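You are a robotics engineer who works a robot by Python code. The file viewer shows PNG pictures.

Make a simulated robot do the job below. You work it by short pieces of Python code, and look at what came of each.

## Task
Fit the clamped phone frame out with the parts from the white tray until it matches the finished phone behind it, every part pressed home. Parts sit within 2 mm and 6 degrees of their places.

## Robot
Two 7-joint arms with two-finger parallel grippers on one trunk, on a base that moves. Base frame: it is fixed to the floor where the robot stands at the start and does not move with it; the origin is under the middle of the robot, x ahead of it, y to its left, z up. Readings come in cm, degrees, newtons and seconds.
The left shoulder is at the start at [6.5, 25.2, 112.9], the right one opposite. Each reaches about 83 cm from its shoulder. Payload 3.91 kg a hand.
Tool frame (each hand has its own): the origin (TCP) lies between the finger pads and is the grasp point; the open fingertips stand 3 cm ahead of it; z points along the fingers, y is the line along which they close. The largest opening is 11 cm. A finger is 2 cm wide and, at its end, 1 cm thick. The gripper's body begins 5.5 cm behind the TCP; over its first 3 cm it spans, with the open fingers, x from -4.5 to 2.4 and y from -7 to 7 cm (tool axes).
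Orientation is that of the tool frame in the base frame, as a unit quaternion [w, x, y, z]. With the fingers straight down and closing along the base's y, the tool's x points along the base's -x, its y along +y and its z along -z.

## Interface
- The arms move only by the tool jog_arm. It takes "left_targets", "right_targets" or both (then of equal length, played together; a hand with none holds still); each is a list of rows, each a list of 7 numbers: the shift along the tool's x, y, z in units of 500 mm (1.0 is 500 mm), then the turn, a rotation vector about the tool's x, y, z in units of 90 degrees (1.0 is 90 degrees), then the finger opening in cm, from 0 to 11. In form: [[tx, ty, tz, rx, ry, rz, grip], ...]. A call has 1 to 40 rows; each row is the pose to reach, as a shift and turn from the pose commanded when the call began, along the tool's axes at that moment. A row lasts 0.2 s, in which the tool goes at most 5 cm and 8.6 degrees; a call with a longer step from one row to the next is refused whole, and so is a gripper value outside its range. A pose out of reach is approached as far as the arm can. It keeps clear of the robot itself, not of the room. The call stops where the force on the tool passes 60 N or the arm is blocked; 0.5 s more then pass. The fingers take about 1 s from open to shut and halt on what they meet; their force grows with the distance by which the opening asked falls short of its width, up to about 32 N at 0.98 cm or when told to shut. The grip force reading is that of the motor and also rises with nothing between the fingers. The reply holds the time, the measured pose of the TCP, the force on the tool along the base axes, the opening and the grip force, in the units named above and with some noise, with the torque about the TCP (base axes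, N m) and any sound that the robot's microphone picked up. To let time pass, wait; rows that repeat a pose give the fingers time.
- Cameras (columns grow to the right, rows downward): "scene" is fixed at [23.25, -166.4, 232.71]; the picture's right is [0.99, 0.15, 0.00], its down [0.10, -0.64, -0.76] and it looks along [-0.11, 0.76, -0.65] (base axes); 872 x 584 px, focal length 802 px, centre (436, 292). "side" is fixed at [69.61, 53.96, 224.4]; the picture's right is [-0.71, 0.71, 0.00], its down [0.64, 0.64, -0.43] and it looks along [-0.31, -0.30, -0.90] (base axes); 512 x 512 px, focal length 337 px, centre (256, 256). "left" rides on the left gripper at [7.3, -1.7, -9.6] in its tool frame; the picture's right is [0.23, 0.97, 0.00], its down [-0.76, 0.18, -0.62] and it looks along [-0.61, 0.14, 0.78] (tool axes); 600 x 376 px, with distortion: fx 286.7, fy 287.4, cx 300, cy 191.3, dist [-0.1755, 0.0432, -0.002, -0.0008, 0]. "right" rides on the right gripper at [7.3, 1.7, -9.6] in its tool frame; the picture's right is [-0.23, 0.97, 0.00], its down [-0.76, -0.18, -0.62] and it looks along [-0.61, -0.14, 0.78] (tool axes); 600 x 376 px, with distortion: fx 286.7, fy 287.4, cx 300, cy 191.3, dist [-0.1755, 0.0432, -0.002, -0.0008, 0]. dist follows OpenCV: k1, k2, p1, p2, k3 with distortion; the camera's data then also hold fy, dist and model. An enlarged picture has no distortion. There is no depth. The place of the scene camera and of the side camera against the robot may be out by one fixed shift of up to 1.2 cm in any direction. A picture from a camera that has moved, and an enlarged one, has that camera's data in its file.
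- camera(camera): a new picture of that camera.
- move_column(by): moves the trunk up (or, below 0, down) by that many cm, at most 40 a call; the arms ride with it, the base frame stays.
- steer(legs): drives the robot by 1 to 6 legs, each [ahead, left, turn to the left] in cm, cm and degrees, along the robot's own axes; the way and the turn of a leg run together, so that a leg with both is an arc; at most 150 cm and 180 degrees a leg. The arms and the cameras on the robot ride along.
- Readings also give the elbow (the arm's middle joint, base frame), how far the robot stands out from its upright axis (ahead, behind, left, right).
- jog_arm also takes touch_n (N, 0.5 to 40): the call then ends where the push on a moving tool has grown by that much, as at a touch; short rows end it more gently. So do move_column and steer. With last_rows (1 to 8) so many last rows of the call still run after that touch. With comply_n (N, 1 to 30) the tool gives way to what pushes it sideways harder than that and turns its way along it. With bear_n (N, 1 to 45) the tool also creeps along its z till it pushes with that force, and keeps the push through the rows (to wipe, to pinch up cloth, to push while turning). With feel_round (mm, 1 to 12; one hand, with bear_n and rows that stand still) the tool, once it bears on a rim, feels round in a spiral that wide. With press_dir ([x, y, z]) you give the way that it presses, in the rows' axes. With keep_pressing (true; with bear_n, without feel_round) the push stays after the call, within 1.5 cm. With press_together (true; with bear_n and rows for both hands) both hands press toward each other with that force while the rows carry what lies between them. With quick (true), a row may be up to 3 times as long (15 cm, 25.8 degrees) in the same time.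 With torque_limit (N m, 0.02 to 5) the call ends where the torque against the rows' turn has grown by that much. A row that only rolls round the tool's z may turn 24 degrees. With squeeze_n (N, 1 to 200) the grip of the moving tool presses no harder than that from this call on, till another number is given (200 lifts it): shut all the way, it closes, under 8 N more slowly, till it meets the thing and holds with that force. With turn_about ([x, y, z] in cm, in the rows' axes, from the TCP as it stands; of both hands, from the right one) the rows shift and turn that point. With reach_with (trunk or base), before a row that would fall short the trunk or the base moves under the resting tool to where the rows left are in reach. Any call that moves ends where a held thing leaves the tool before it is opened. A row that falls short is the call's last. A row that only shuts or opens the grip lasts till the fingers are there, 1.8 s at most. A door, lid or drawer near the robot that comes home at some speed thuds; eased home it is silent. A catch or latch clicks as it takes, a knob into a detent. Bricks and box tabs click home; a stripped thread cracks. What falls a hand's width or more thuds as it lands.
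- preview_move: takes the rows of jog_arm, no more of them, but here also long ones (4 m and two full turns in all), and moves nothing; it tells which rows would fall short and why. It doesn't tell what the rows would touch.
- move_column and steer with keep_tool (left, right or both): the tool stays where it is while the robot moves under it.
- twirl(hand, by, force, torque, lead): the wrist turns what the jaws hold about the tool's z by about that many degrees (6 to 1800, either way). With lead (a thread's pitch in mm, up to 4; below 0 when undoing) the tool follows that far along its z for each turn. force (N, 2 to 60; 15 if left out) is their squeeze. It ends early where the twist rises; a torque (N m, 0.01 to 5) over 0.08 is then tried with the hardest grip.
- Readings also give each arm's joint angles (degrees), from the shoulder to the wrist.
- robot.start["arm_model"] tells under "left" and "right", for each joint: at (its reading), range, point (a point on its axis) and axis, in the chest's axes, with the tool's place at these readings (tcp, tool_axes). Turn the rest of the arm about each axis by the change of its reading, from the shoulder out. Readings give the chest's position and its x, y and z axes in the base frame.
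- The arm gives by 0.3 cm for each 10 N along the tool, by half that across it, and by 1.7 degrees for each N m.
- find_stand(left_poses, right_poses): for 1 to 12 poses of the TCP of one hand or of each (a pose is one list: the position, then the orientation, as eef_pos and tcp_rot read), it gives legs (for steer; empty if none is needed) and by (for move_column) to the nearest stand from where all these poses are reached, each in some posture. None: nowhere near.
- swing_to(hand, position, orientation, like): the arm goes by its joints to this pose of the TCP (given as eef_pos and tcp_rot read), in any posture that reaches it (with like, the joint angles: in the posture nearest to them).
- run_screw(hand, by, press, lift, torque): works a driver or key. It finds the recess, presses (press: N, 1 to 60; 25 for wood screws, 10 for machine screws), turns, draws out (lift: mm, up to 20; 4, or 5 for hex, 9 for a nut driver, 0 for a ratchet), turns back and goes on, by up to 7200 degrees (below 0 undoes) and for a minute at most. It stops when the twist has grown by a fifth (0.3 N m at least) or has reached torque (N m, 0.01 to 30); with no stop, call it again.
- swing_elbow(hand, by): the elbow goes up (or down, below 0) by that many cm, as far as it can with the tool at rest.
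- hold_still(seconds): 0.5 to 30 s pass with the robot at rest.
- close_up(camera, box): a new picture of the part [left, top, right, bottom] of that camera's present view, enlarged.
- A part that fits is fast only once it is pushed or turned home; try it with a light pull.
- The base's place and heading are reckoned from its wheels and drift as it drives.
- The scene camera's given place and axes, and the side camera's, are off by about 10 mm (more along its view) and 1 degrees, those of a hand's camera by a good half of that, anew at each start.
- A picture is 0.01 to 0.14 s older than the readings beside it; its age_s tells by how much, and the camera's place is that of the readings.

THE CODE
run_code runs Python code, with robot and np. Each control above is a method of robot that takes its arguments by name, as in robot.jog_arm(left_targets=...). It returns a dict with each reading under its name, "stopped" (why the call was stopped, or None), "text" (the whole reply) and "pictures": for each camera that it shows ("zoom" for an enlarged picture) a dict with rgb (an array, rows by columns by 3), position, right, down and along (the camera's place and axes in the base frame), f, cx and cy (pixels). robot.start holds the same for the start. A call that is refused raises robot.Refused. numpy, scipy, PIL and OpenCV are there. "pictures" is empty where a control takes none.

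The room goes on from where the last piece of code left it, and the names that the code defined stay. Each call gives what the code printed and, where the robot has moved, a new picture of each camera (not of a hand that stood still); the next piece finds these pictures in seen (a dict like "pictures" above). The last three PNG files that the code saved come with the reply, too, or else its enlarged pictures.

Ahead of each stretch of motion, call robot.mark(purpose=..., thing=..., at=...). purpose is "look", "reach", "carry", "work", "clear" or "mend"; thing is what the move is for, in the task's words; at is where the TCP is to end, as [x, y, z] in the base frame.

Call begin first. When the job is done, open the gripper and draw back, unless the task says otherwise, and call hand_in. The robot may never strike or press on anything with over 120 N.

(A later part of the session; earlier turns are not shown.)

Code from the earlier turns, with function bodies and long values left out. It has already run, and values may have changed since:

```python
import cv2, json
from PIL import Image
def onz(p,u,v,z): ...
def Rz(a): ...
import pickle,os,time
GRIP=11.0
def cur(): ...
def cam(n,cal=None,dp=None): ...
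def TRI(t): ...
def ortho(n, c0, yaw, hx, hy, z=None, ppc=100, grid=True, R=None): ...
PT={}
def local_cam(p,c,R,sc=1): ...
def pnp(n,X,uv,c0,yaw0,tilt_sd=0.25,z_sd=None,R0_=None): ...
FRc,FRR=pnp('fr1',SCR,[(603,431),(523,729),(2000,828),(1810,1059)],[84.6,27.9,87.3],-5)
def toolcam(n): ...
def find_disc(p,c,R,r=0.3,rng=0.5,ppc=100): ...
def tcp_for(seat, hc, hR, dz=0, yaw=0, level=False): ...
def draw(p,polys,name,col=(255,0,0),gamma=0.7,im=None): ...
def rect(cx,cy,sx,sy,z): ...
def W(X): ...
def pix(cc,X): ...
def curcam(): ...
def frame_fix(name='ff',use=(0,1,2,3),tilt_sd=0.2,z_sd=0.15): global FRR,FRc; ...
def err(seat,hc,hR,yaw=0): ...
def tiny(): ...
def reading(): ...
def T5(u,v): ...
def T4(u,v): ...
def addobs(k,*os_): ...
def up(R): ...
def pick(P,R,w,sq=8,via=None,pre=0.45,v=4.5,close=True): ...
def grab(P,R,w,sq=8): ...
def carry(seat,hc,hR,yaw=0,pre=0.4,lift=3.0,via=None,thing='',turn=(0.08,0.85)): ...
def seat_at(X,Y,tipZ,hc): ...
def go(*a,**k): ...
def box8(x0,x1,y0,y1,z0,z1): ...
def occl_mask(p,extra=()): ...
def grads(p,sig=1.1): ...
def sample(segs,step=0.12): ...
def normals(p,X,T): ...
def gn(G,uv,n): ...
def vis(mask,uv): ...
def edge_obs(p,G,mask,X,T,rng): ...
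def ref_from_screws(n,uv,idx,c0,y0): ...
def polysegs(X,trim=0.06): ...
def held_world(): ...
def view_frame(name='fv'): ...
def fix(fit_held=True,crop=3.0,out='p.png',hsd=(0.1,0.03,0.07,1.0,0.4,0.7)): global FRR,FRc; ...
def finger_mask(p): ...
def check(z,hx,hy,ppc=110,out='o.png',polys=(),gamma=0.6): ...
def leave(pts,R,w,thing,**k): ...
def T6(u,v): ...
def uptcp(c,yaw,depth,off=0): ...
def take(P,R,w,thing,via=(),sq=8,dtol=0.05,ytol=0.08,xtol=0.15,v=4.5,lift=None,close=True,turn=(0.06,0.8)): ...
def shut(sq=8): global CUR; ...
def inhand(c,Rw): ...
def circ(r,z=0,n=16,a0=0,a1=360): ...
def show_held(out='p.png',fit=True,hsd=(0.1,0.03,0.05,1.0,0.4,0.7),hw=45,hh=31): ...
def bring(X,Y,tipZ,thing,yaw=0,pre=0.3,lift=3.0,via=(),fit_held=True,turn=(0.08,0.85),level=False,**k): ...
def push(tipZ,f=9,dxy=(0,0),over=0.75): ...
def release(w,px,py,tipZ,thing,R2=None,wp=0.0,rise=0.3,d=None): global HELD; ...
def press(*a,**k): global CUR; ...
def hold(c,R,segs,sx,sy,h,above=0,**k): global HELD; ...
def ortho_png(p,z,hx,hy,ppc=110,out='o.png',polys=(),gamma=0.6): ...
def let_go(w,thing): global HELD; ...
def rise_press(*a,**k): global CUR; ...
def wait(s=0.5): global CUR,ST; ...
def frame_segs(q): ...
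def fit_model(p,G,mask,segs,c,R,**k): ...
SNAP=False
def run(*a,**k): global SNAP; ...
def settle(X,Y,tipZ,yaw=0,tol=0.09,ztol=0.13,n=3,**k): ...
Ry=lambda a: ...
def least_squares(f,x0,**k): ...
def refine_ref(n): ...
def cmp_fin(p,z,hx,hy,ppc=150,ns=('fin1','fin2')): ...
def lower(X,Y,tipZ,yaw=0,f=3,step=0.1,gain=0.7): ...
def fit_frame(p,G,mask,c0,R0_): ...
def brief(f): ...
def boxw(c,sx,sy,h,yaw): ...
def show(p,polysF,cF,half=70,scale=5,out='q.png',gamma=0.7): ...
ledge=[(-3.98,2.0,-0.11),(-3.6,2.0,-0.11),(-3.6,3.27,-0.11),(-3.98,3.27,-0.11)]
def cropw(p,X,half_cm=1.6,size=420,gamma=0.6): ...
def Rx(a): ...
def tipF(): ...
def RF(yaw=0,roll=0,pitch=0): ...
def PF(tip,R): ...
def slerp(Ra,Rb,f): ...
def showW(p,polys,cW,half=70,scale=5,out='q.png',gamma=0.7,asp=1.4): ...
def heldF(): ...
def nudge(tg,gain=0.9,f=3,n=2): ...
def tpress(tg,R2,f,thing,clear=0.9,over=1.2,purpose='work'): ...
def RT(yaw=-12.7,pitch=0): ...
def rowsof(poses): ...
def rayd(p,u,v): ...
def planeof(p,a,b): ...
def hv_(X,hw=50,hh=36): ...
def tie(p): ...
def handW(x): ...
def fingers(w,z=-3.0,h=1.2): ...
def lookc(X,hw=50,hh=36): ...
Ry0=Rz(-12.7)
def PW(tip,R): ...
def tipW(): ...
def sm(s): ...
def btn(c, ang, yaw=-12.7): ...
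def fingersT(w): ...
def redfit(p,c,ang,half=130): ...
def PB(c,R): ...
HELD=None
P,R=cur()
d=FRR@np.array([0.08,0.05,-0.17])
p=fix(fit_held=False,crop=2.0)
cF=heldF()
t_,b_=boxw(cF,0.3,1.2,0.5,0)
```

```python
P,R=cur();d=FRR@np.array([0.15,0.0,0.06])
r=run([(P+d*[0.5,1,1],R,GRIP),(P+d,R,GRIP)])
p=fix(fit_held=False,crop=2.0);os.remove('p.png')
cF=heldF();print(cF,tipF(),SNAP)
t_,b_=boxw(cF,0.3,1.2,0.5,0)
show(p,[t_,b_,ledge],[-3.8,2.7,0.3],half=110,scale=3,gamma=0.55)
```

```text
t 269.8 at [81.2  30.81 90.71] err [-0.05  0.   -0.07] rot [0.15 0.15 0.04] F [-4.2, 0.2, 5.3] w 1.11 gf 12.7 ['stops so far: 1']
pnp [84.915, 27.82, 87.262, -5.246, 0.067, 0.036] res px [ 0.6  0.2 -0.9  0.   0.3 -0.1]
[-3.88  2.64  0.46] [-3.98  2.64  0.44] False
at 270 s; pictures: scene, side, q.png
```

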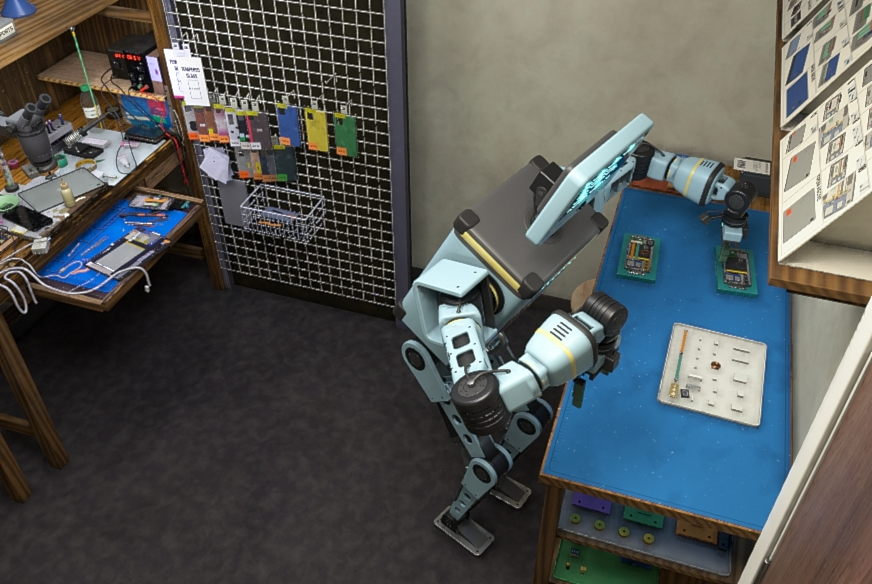

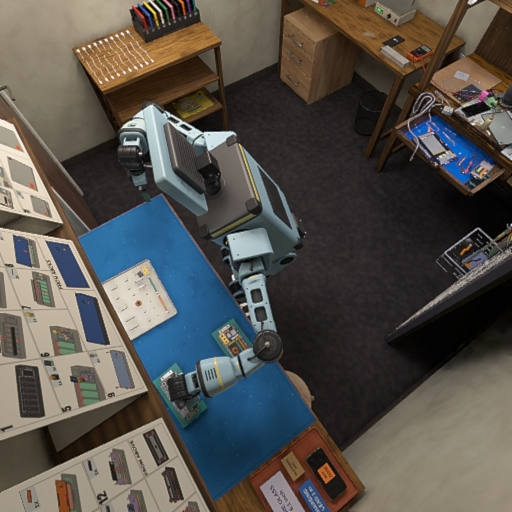

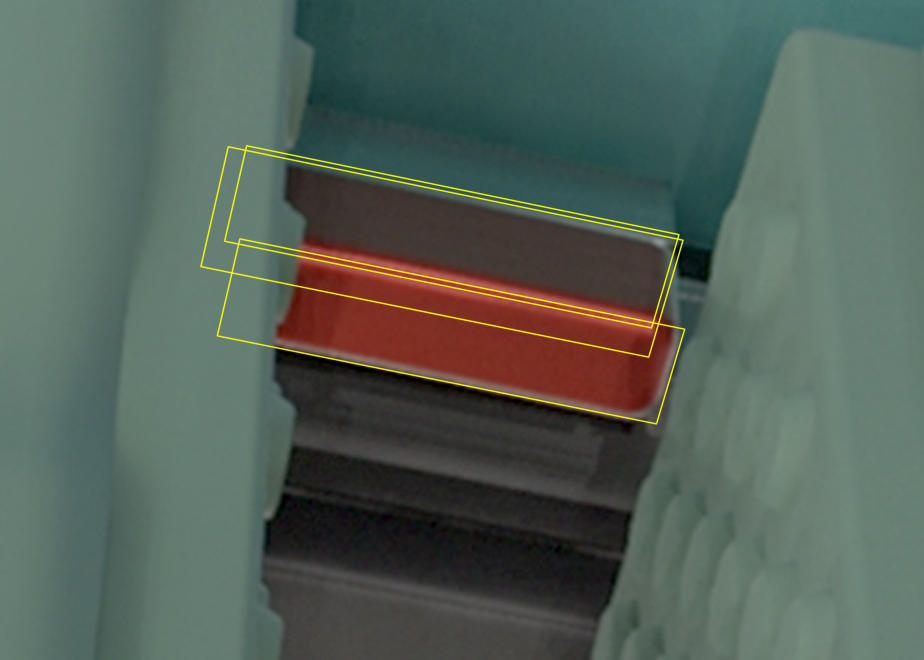

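```python
P,R=cur();d=FRR@np.array([0.0,0.0,0.15])
r=run([(P+d,R,GRIP)])
p=fix(fit_held=False,crop=2.0);os.remove('p.png')
cF=heldF();print(cF,tipF(),SNAP)
t_,b_=boxw(cF,0.3,1.2,0.5,0)
show(p,[t_,b_,ledge],[-3.8,2.7,0.3],half=110,scale=3,gamma=0.55)
```

```text
t 270.4 at [81.33 30.71 90.71] err [ 0.13 -0.11 -0.14] rot [-0.12 -0.02 -0.1 ] F [0.4, 0.8, -0.2] w 1.11 gf 12.8 ['stops so far: 1']
pnp [84.885, 27.729, 87.274, -5.279, 0.013, -0.004] res px [-0.   0.1 -0.1  0.   0.1  0.1]
[-3.72  2.63  0.46] [-3.82  2.63  0.44] False
at 270 s; pictures: scene, side, q.png
```

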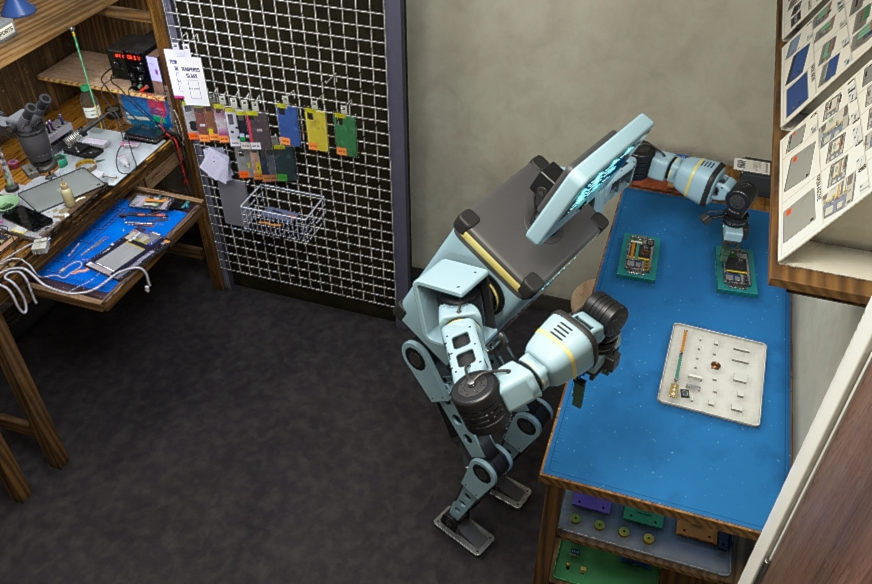

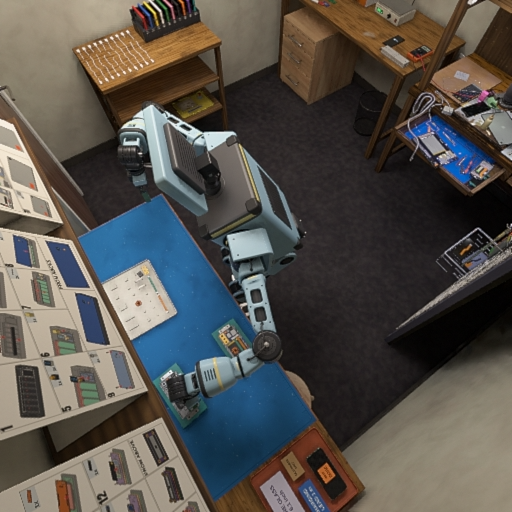

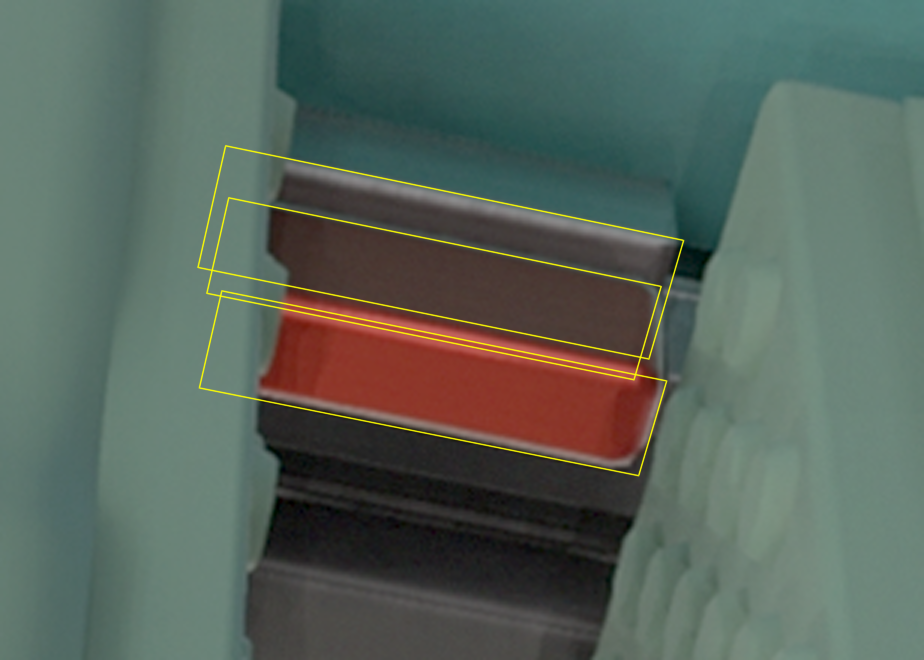

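```python
let_go(1.55,'red button')
p=fix(fit_held=False,crop=1.8);os.remove('p.png')
t_,b_=boxw([-3.775,2.63,0.39],0.3,1.2,0.5,0)
show(p,[t_,ledge],[-3.8,2.7,0.2],half=110,scale=3,out='q.png',gamma=0.5)
```

```text
t 271.0 at [81.33 30.72 90.72] err [-0.    0.01  0.  ] rot [-0.01 -0.02  0.  ] F [-1.3, 0.1, 0.5] w 1.54 gf 0.0 ['stops so far: 1']
pnp [84.873, 27.724, 87.275, -5.271, 0.02, 0.0] res px [ 0.1  0.1 -0.2 -0.   0.2  0. ]
at 271 s; pictures: scene, left, side, q.png
```

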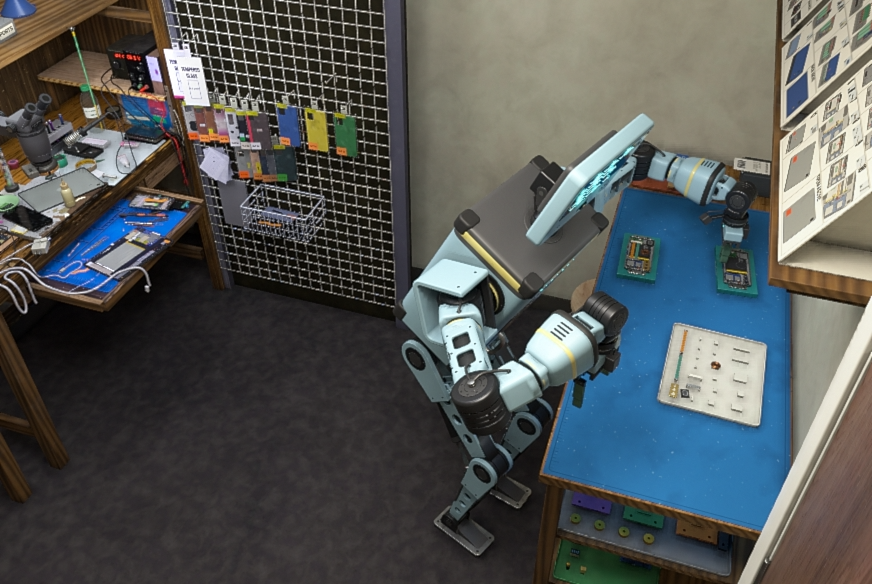

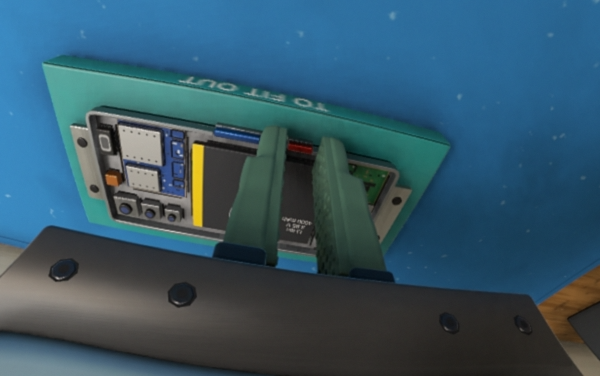

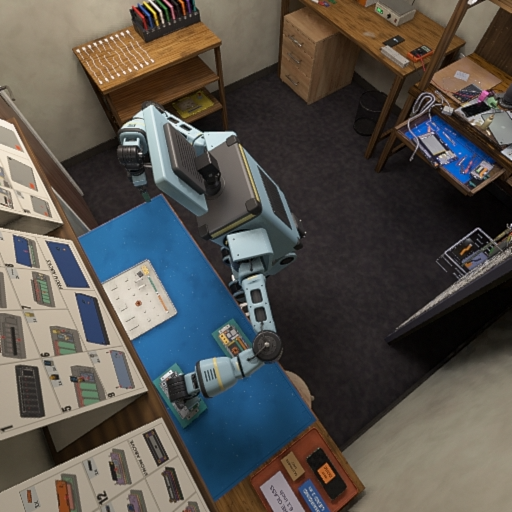

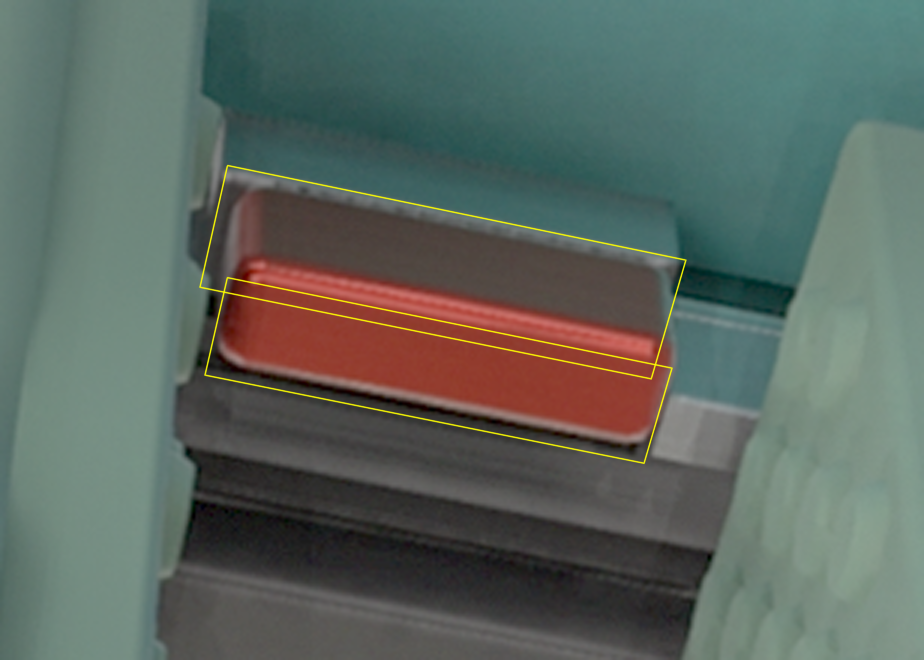

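```python
ok=rise_press(-3.80,2.63,0.40,'red button',f=10)
print('snap',ok)
p=fix(fit_held=False,crop=1.8);print(tipF())
```

```text
t 273.8 at [81.55 30.71 90.85] err [0.21 0.01 1.12] rot [ 0.02 -0.08  0.01] F [0.3, 0.4, 3.6] w 0.0 gf 23.9 ['heard: snap', 'stops so far: 1', 'stopped in row 10 (left hand): the force on the tool changed']
  tip at [-3.58  2.66  0.58] SNAP
snap True
pnp [84.936, 27.785, 87.285, -5.259, 0.017, 0.015] res px [ 0.2  0.2 -0.4 -0.2  0.  -0.1  0.2  0.1]
[-3.64  2.6   0.49]
at 274 s; pictures: scene, left, side, p.png
```

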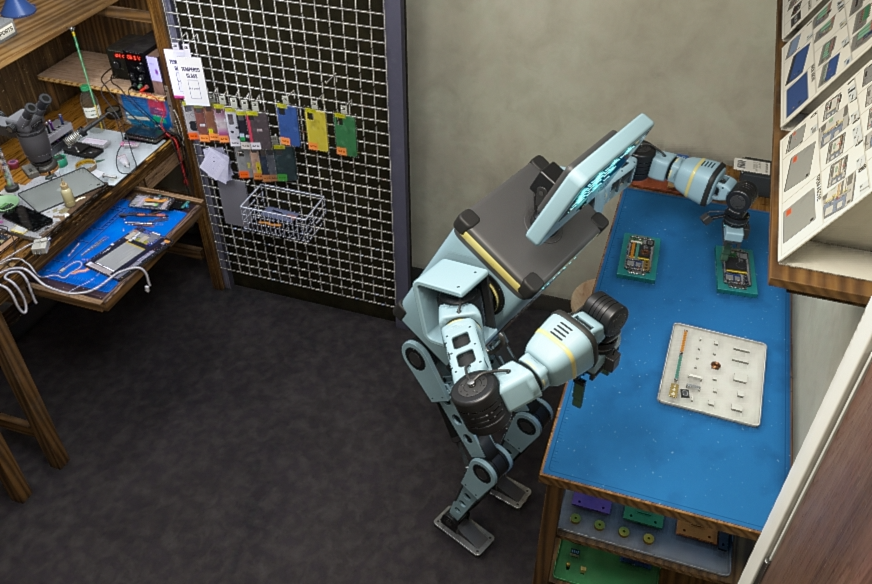

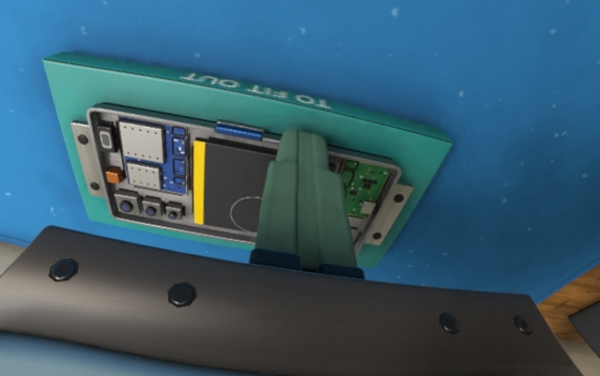

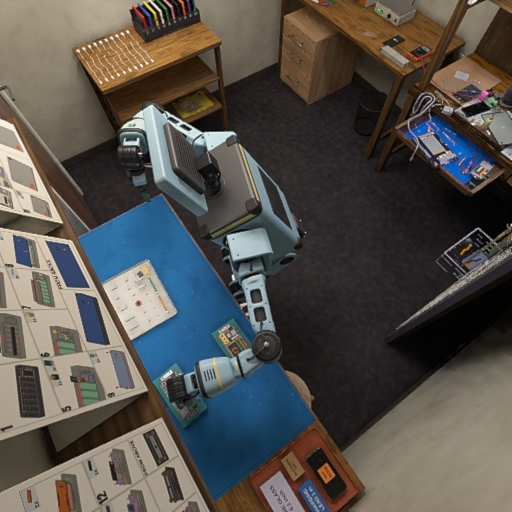

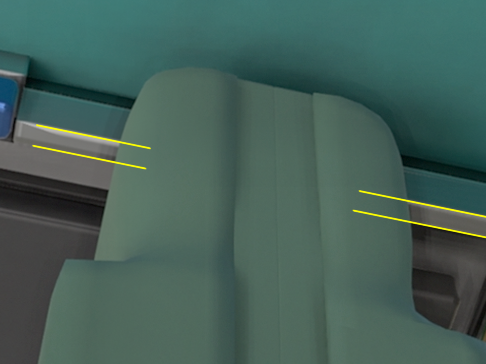

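```python
s0=robot.start['pictures']['side']['rgb'][258:344,93:179];s1=robot.start['pictures']['scene']['rgb'][315:435,650:775]
Image.fromarray(np.hstack([cv2.resize(s0,(720,720),interpolation=cv2.INTER_CUBIC),cv2.resize(s1,(750,720),interpolation=cv2.INTER_CUBIC)])).save('a.png')
p8=cam('tr8')
sp=np.mean([PT['Tsp%d'%i] for i in (1,2,3,4)],0)
im=ortho(p8,sp,-1,(-4.5,4),(-4,4),z=85.92,ppc=100)
Image.fromarray((255*(im/255.)**0.7).astype(np.uint8)).save('o.png')
for uv in ((683,394),(957,398),(710,714)): print(onz(p8,uv[0],uv[1],85.92))
for uv in ((309,199),(596,268),(548,826),(317,777)): print('plate',onz(p8,uv[0],uv[1],86.26))
for uv in ((887,264),(1344,380)): print('brk',onz(p8,uv[0],uv[1],86.67))
```

```text
[ 64.76 -22.01  85.92]
[ 66.72 -22.02  85.92]
[ 64.69 -24.58  85.92]
plate [ 62.52 -20.67  86.26]
plate [ 64.33 -21.07  86.26]
plate [ 63.32 -25.44  86.26]
plate [ 61.52 -25.01  86.26]
brk [ 66.31 -20.92  86.67]
brk [ 69.34 -21.62  86.67]
at 274 s; pictures: a.png, o.png
```

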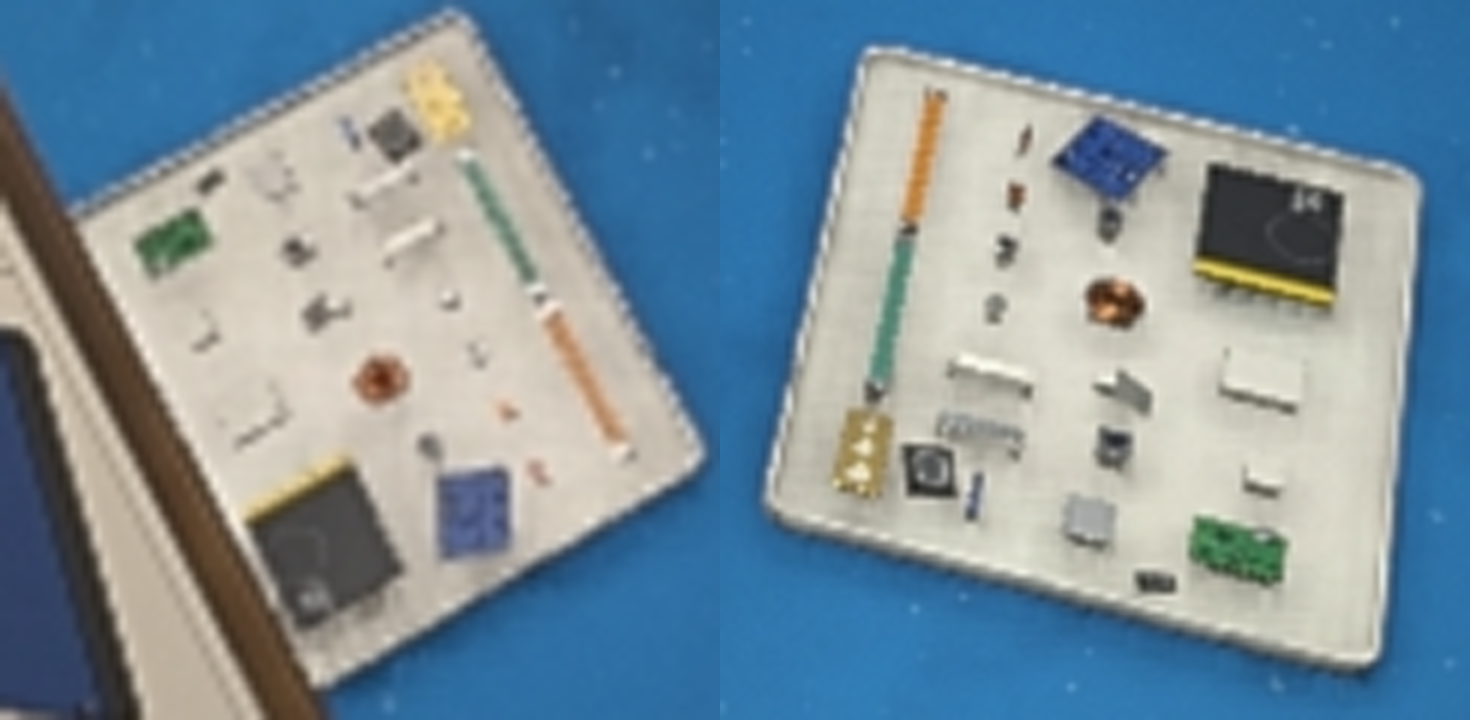

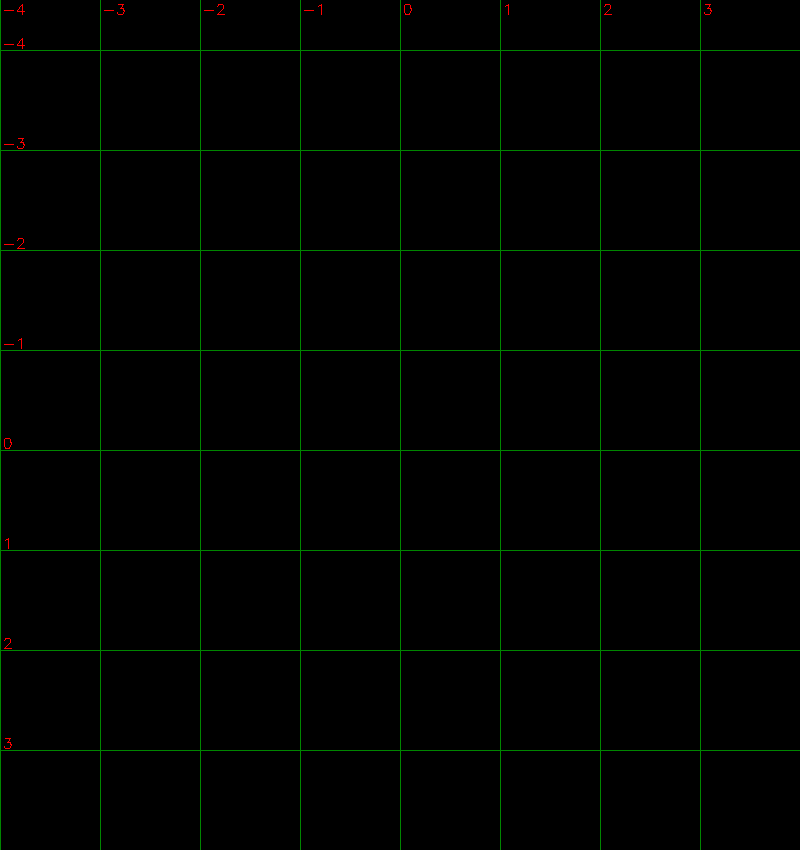

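```python
gp=np.array([62.91,-23.02,86.26])
Pq,Rq_=uptcp(gp,-102.9,0.11,0)
take(Pq,Rq_,2.55,'gold camera plate',lift=3.2,via=[gp+[2,6,6.5]],dtol=0.07,ytol=0.12,xtol=0.2,close=False)
p=lookc(gp,70,60)
t_,b_=boxw(gp,1.86,4.47,0.09,-12.9)
showW(p,[t_]+fingersT(2.55),gp,half=330,scale=1.3,asp=1.3)
print(Ry0.T@(tipW()-gp))
```

```text
t 278.4 at [ 62.99 -23.23  89.3 ] err [ 0.08 -0.21  0.05] rot [-0.18 -0.25 -0.02] F [0.3, 0.2, -1.0] w 2.62 gf 0.0 ['stops so far: 1']
t 278.9 at [ 62.8  -22.95  89.17] err [-0.13  0.11 -0.01] rot [-0.08 -0.1  -0.03] F [0.2, 0.7, -0.2] w 2.62 gf 0.1 ['stops so far: 1']
t 279.4 at [ 63.01 -22.94  89.22] err [0.12 0.06 0.07] rot [-0.02  0.03  0.06] F [-0.3, -0.2, 0.4] w 2.62 gf 0.0 ['stops so far: 1']
  grasp offset [-0.1   0.08  0.07]
[ 0.1   0.08 -0.1 ]
at 279 s; pictures: scene, left, side, q.png
```

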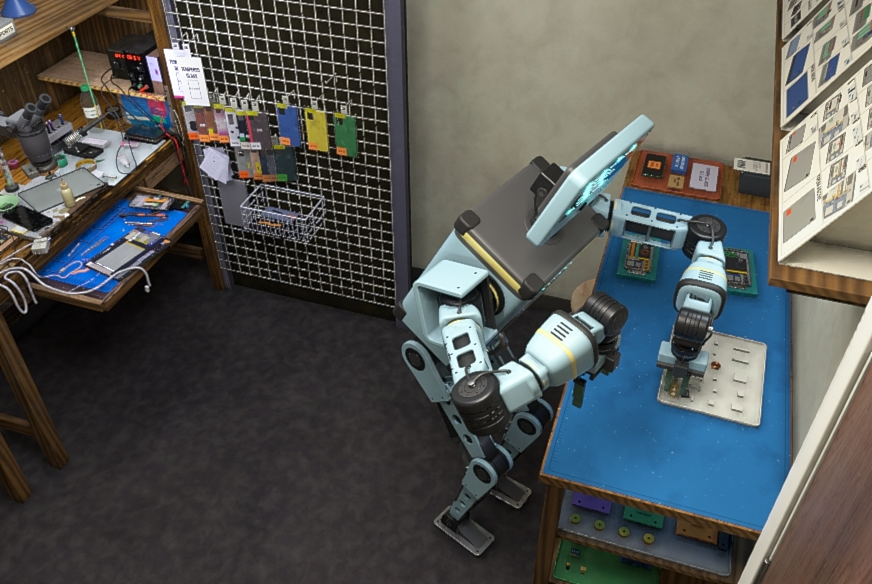

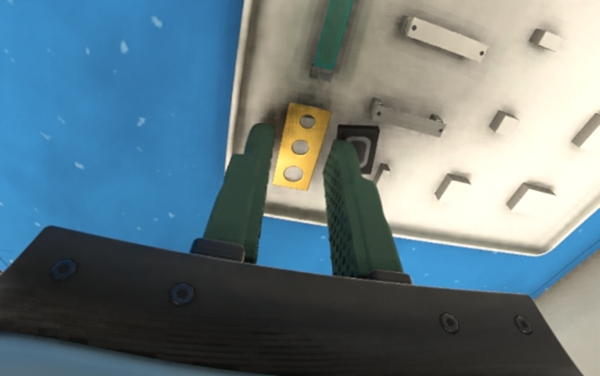

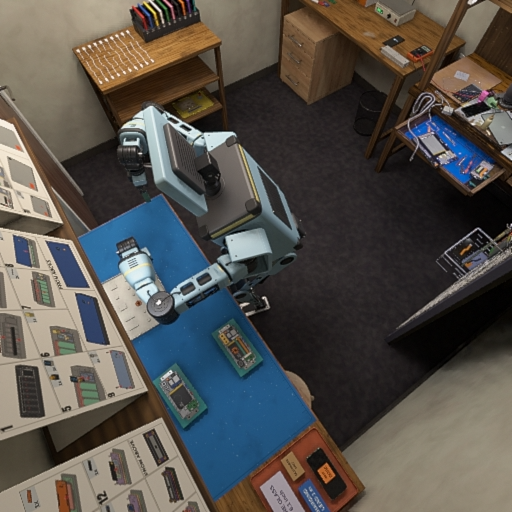

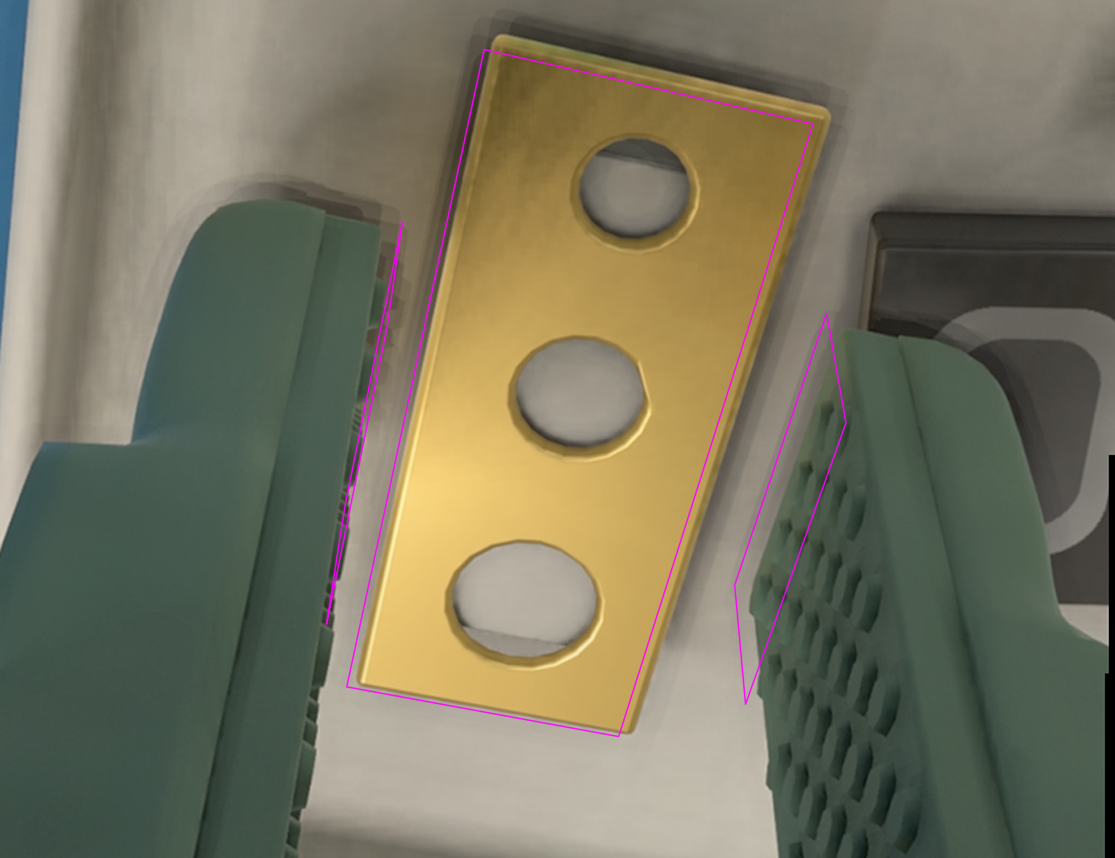

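```python
P,R=cur()
r=run([(P+[0,0,-0.05],R,0.0)],squeeze_n=8)
assert 1.7<r['left_width']<1.95
c_in,R_in=inhand(gp+Ry0@np.array([0.07,0.02,0]),None);c_in[1]=0;print(c_in)
sg=np.vstack([np.array(polysegs(rect(0,0,4.47,1.84,0)))])
hold(c_in,np.eye(3),polysegs(rect(0,0,4.47,1.84,0)),4.47,1.86,0.09,0,ytol=1.0,sd=(0.1,0.03,0.06,1.0,0.7,0.7))
bring(2.36,-5.37,0.85,'gold camera plate',yaw=-90,pre=0.3,crop=3.2)
```

```text
t 280.4 at [ 62.83 -23.05  89.18] err [-0.18 -0.11  0.01] rot [-0.    0.03 -0.01] F [0.7, 0.5, 0.7] w 1.89 gf 5.5 ['stops so far: 1']
[-0.08  0.   -2.92]
t 284.1 at [86.77 22.34 91.41] err [-0.02  0.2  -0.02] rot [ 0.09  0.04 -0.11] F [0.8, -0.1, -0.4] w 1.89 gf 5.9 ['stops so far: 1']
frame(1 screws, d [-0.04 -0.09]) shift [-0.06 -0.01 -0.02  0.37 -0.06 -0.02] sd [0.004, 0.014, 0.012, 0.042] n 186/800 med 1.0px
held shift [ 0.1  -0.01  0.   -0.28 -0.48 -0.62] sd [0.019, 0.007, 0.037, 0.193] n 166/240 med 0.4px
  in hand [ 0.02 -0.01 -2.92] [-0.48 -0.62 -0.28]
part-seat (frame axes) [0.06 0.22 0.25] yaw -0.72 tip Z 1.10
at 284 s; pictures: scene, left, side, p.png
```

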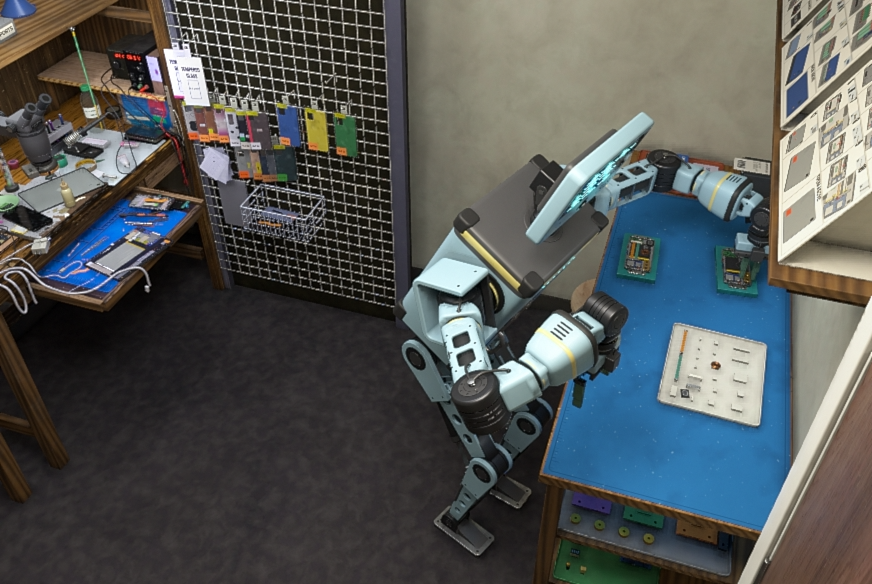

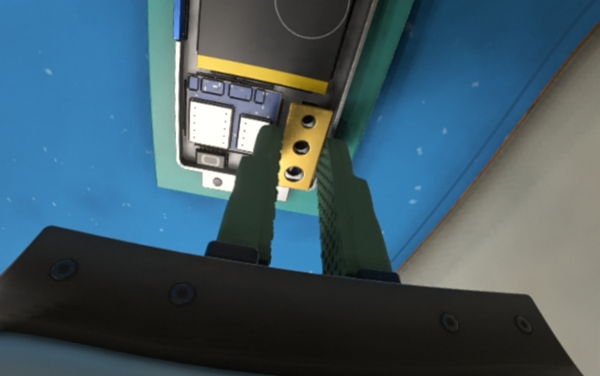

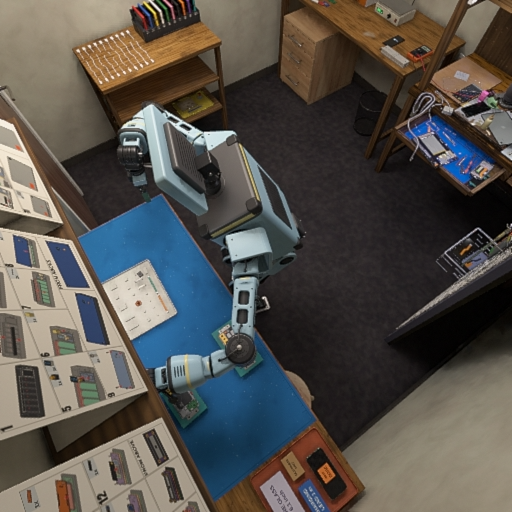

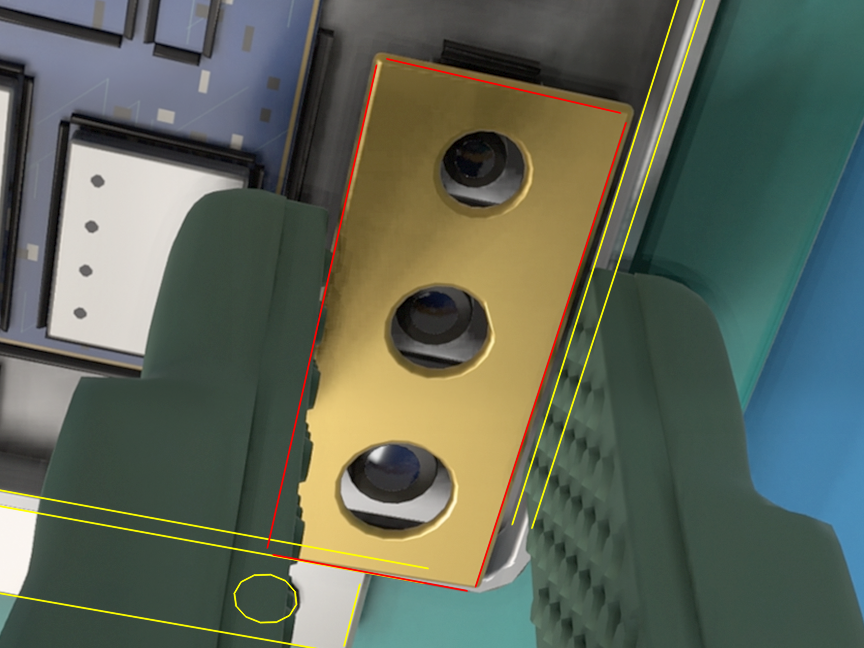

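```python
def place_to(tg,yaw,gain=0.9,f=2.5,n=2,touch=True):
    P,R=cur();cw=P+up(R)@HELD['c']
    Rw=up(R)@HELD['R'];dy=np.degrees(np.arctan2(*((FRR.T@Rw)[1::-1,0])))-yaw;dy=(dy+180)%360-180
    R2=Rz(-dy*0.9)@R
    d=FRR@((np.array(tg,float)-heldF())*[gain,gain,1])
    ps=[(cw+d*np.array([1,1,(i+1)/n])-up(R2)@HELD['c'],R2,GRIP) for i in range(n)]
    return run(ps,touch_n=f) if touch else run(ps)
r=place_to([2.36,-5.37,0.82],-90)
p=fix(crop=3.0);cF=heldF();print(cF,tipF());os.remove('p.png')
def circF(c,r,n=24): return [np.array(c)+[r*np.cos(a),r*np.sin(a),0] for a in np.linspace(0,2*np.pi,n,endpoint=False)]
LEN=[(2.37,-6.78),(2.37,-5.22),(2.37,-3.85)]
t_,b_=boxw(cF,1.86,4.47,0.09,0)
show(p,[t_]+[circF([x,y,0.56],0.25) for x,y in LEN]+[circF([x+cF[0]-2.36,y+cF[1]+5.37,cF[2]],r_) for (x,y),r_ in zip(LEN,(0.48,0.41,0.34))],cF,half=300,scale=1.6,gamma=0.6)
```

```text
t 285.0 at [86.67 22.09 90.93] err [-0.03 -0.06 -0.13] rot [-0.03 -0.15 -0.12] F [-0.4, 0.2, 0.7] w 1.89 gf 5.8 ['stops so far: 1']
frame(1 screws, d [-0.01  0.07]) shift [-0.   -0.02  0.   -0.06  0.16 -0.01] sd [0.005, 0.014, 0.013, 0.044] n 227/800 med 0.9px
held shift [ 0.04 -0.01  0.01 -0.3  -0.6  -0.8 ] sd [0.019, 0.007, 0.037, 0.196] n 159/240 med 0.5px
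  in hand [-0.04 -0.01 -2.91] [-0.59 -0.81 -0.29]
[ 2.31 -5.5   0.7 ] [ 2.32 -5.54  0.61]
at 285 s; pictures: scene, left, side, q.png
```

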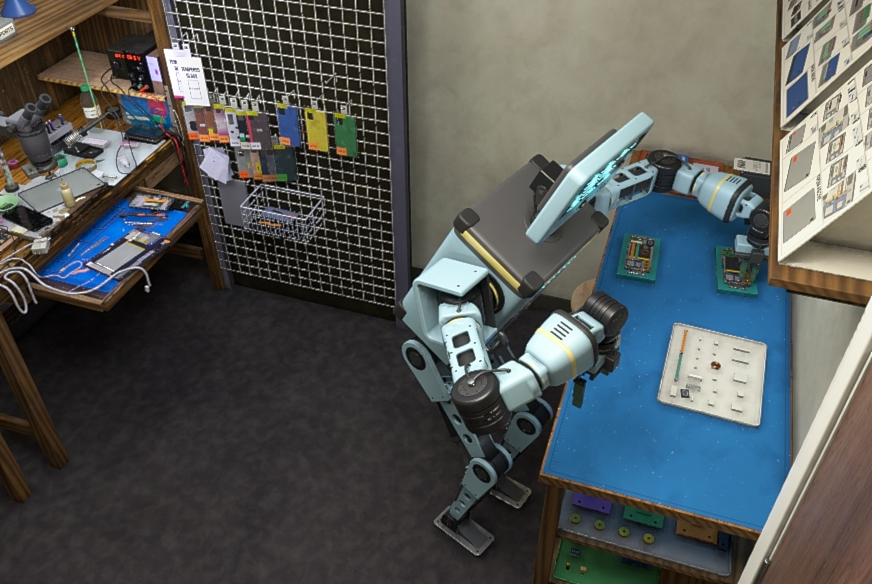

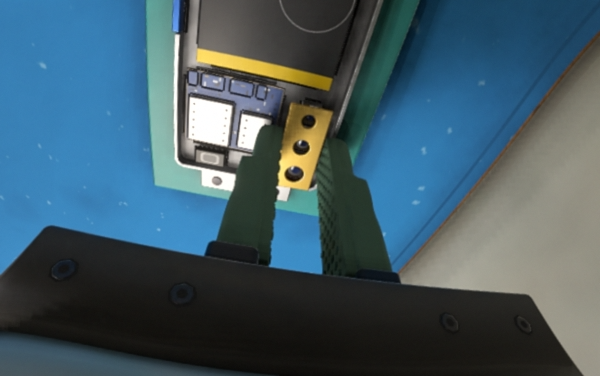

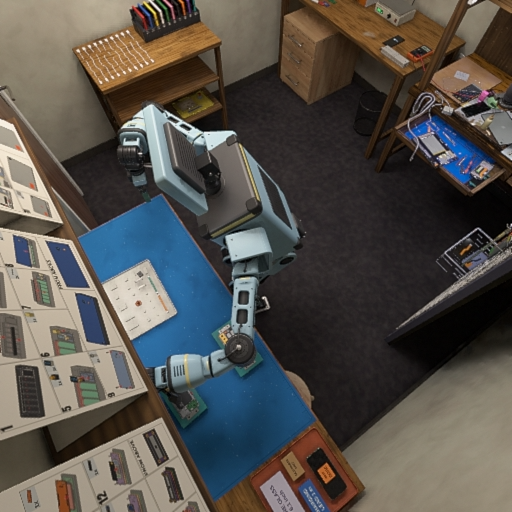

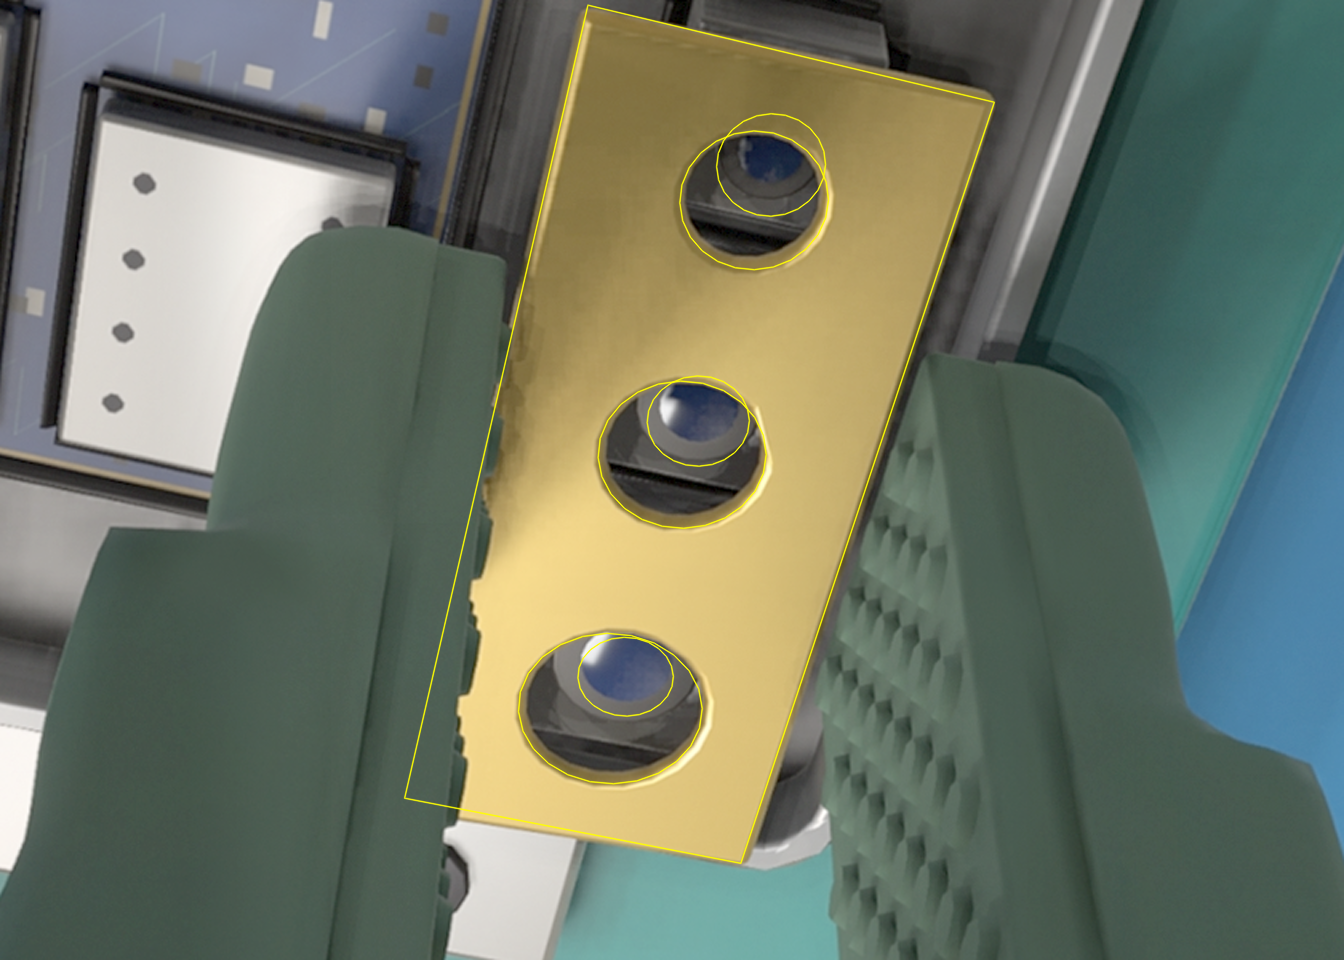

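```python
r=place_to([2.365,-5.34,0.68],-90,gain=0.9)
p=fix(fit_held=False,crop=3.0);cF=heldF();print(cF,tipF());os.remove('p.png')
def showplate():
    cF=heldF();t_,b_=boxw(cF,1.86,4.47,0.09,0)
    show(p,[t_]+[circF([x,y,0.56],0.25) for x,y in LEN],cF,half=300,scale=1.4,gamma=0.6)
showplate()
```

```text
t 285.7 at [86.78 22.21 90.95] err [ 0.05 -0.01  0.05] rot [0.06 0.06 0.15] F [0.8, 0.2, 0.2] w 1.89 gf 5.4 ['stops so far: 1']
frame(1 screws, d [-0.05  0.01]) shift [ 0.01  0.    0.03 -0.02  0.12 -0.03] sd [0.004, 0.015, 0.013, 0.046] n 223/800 med 0.9px
[ 2.43 -5.33  0.69] [ 2.43 -5.37  0.59]
at 286 s; pictures: scene, side, q.png
```

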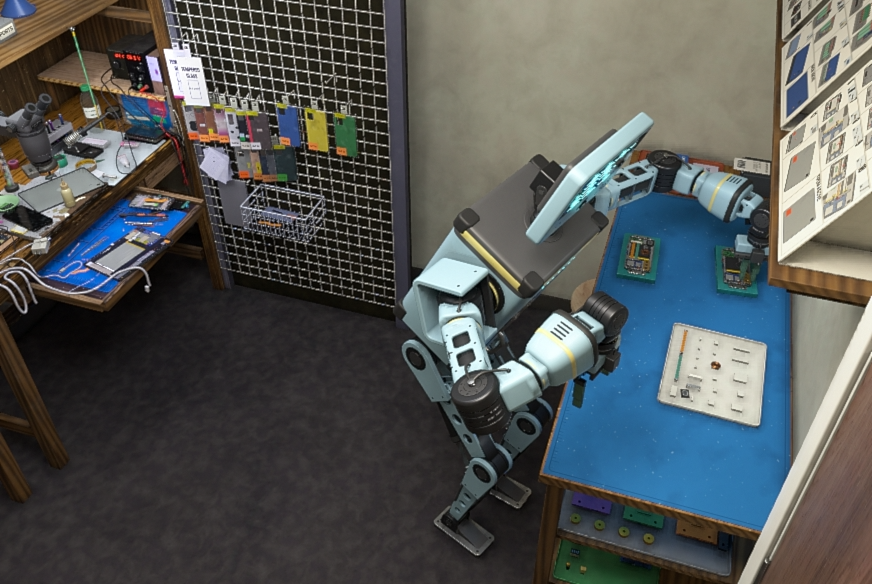

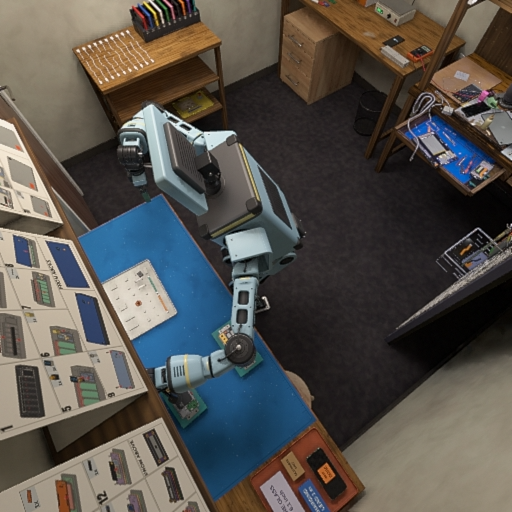

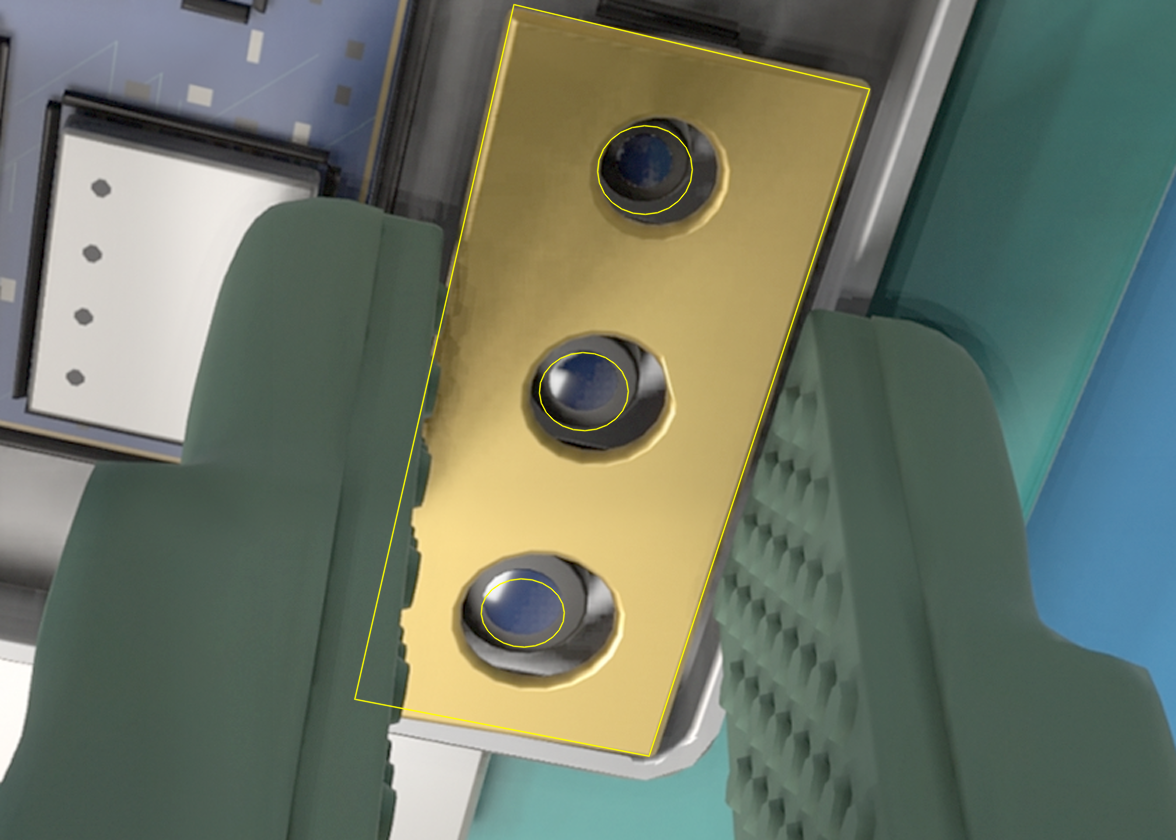

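```python
P,R=cur();d=FRR@np.array([-0.06,0.0,-0.24])
r=run([(P+d*[1,1,0.2],R,GRIP),(P+d*[1,1,0.6],R,GRIP),(P+d,R,GRIP)],touch_n=2.5)
p=fix(fit_held=False,crop=3.0);cF=heldF();print(cF,tipF());os.remove('p.png')
showplate()
```

```text
t 286.6 at [86.75 22.29 90.81] err [0.03 0.07 0.1 ] rot [-0.02 -0.05 -0.01] F [-0.7, 0.9, 2.1] w 1.89 gf 6.3 ['stops so far: 1']
frame(1 screws, d [-0.    0.03]) shift [ 0.   -0.01  0.02 -0.05  0.15  0.01] sd [0.004, 0.015, 0.013, 0.044] n 234/800 med 0.9px
[ 2.35 -5.26  0.56] [ 2.36 -5.3   0.47]
at 287 s; pictures: scene, side, q.png
```

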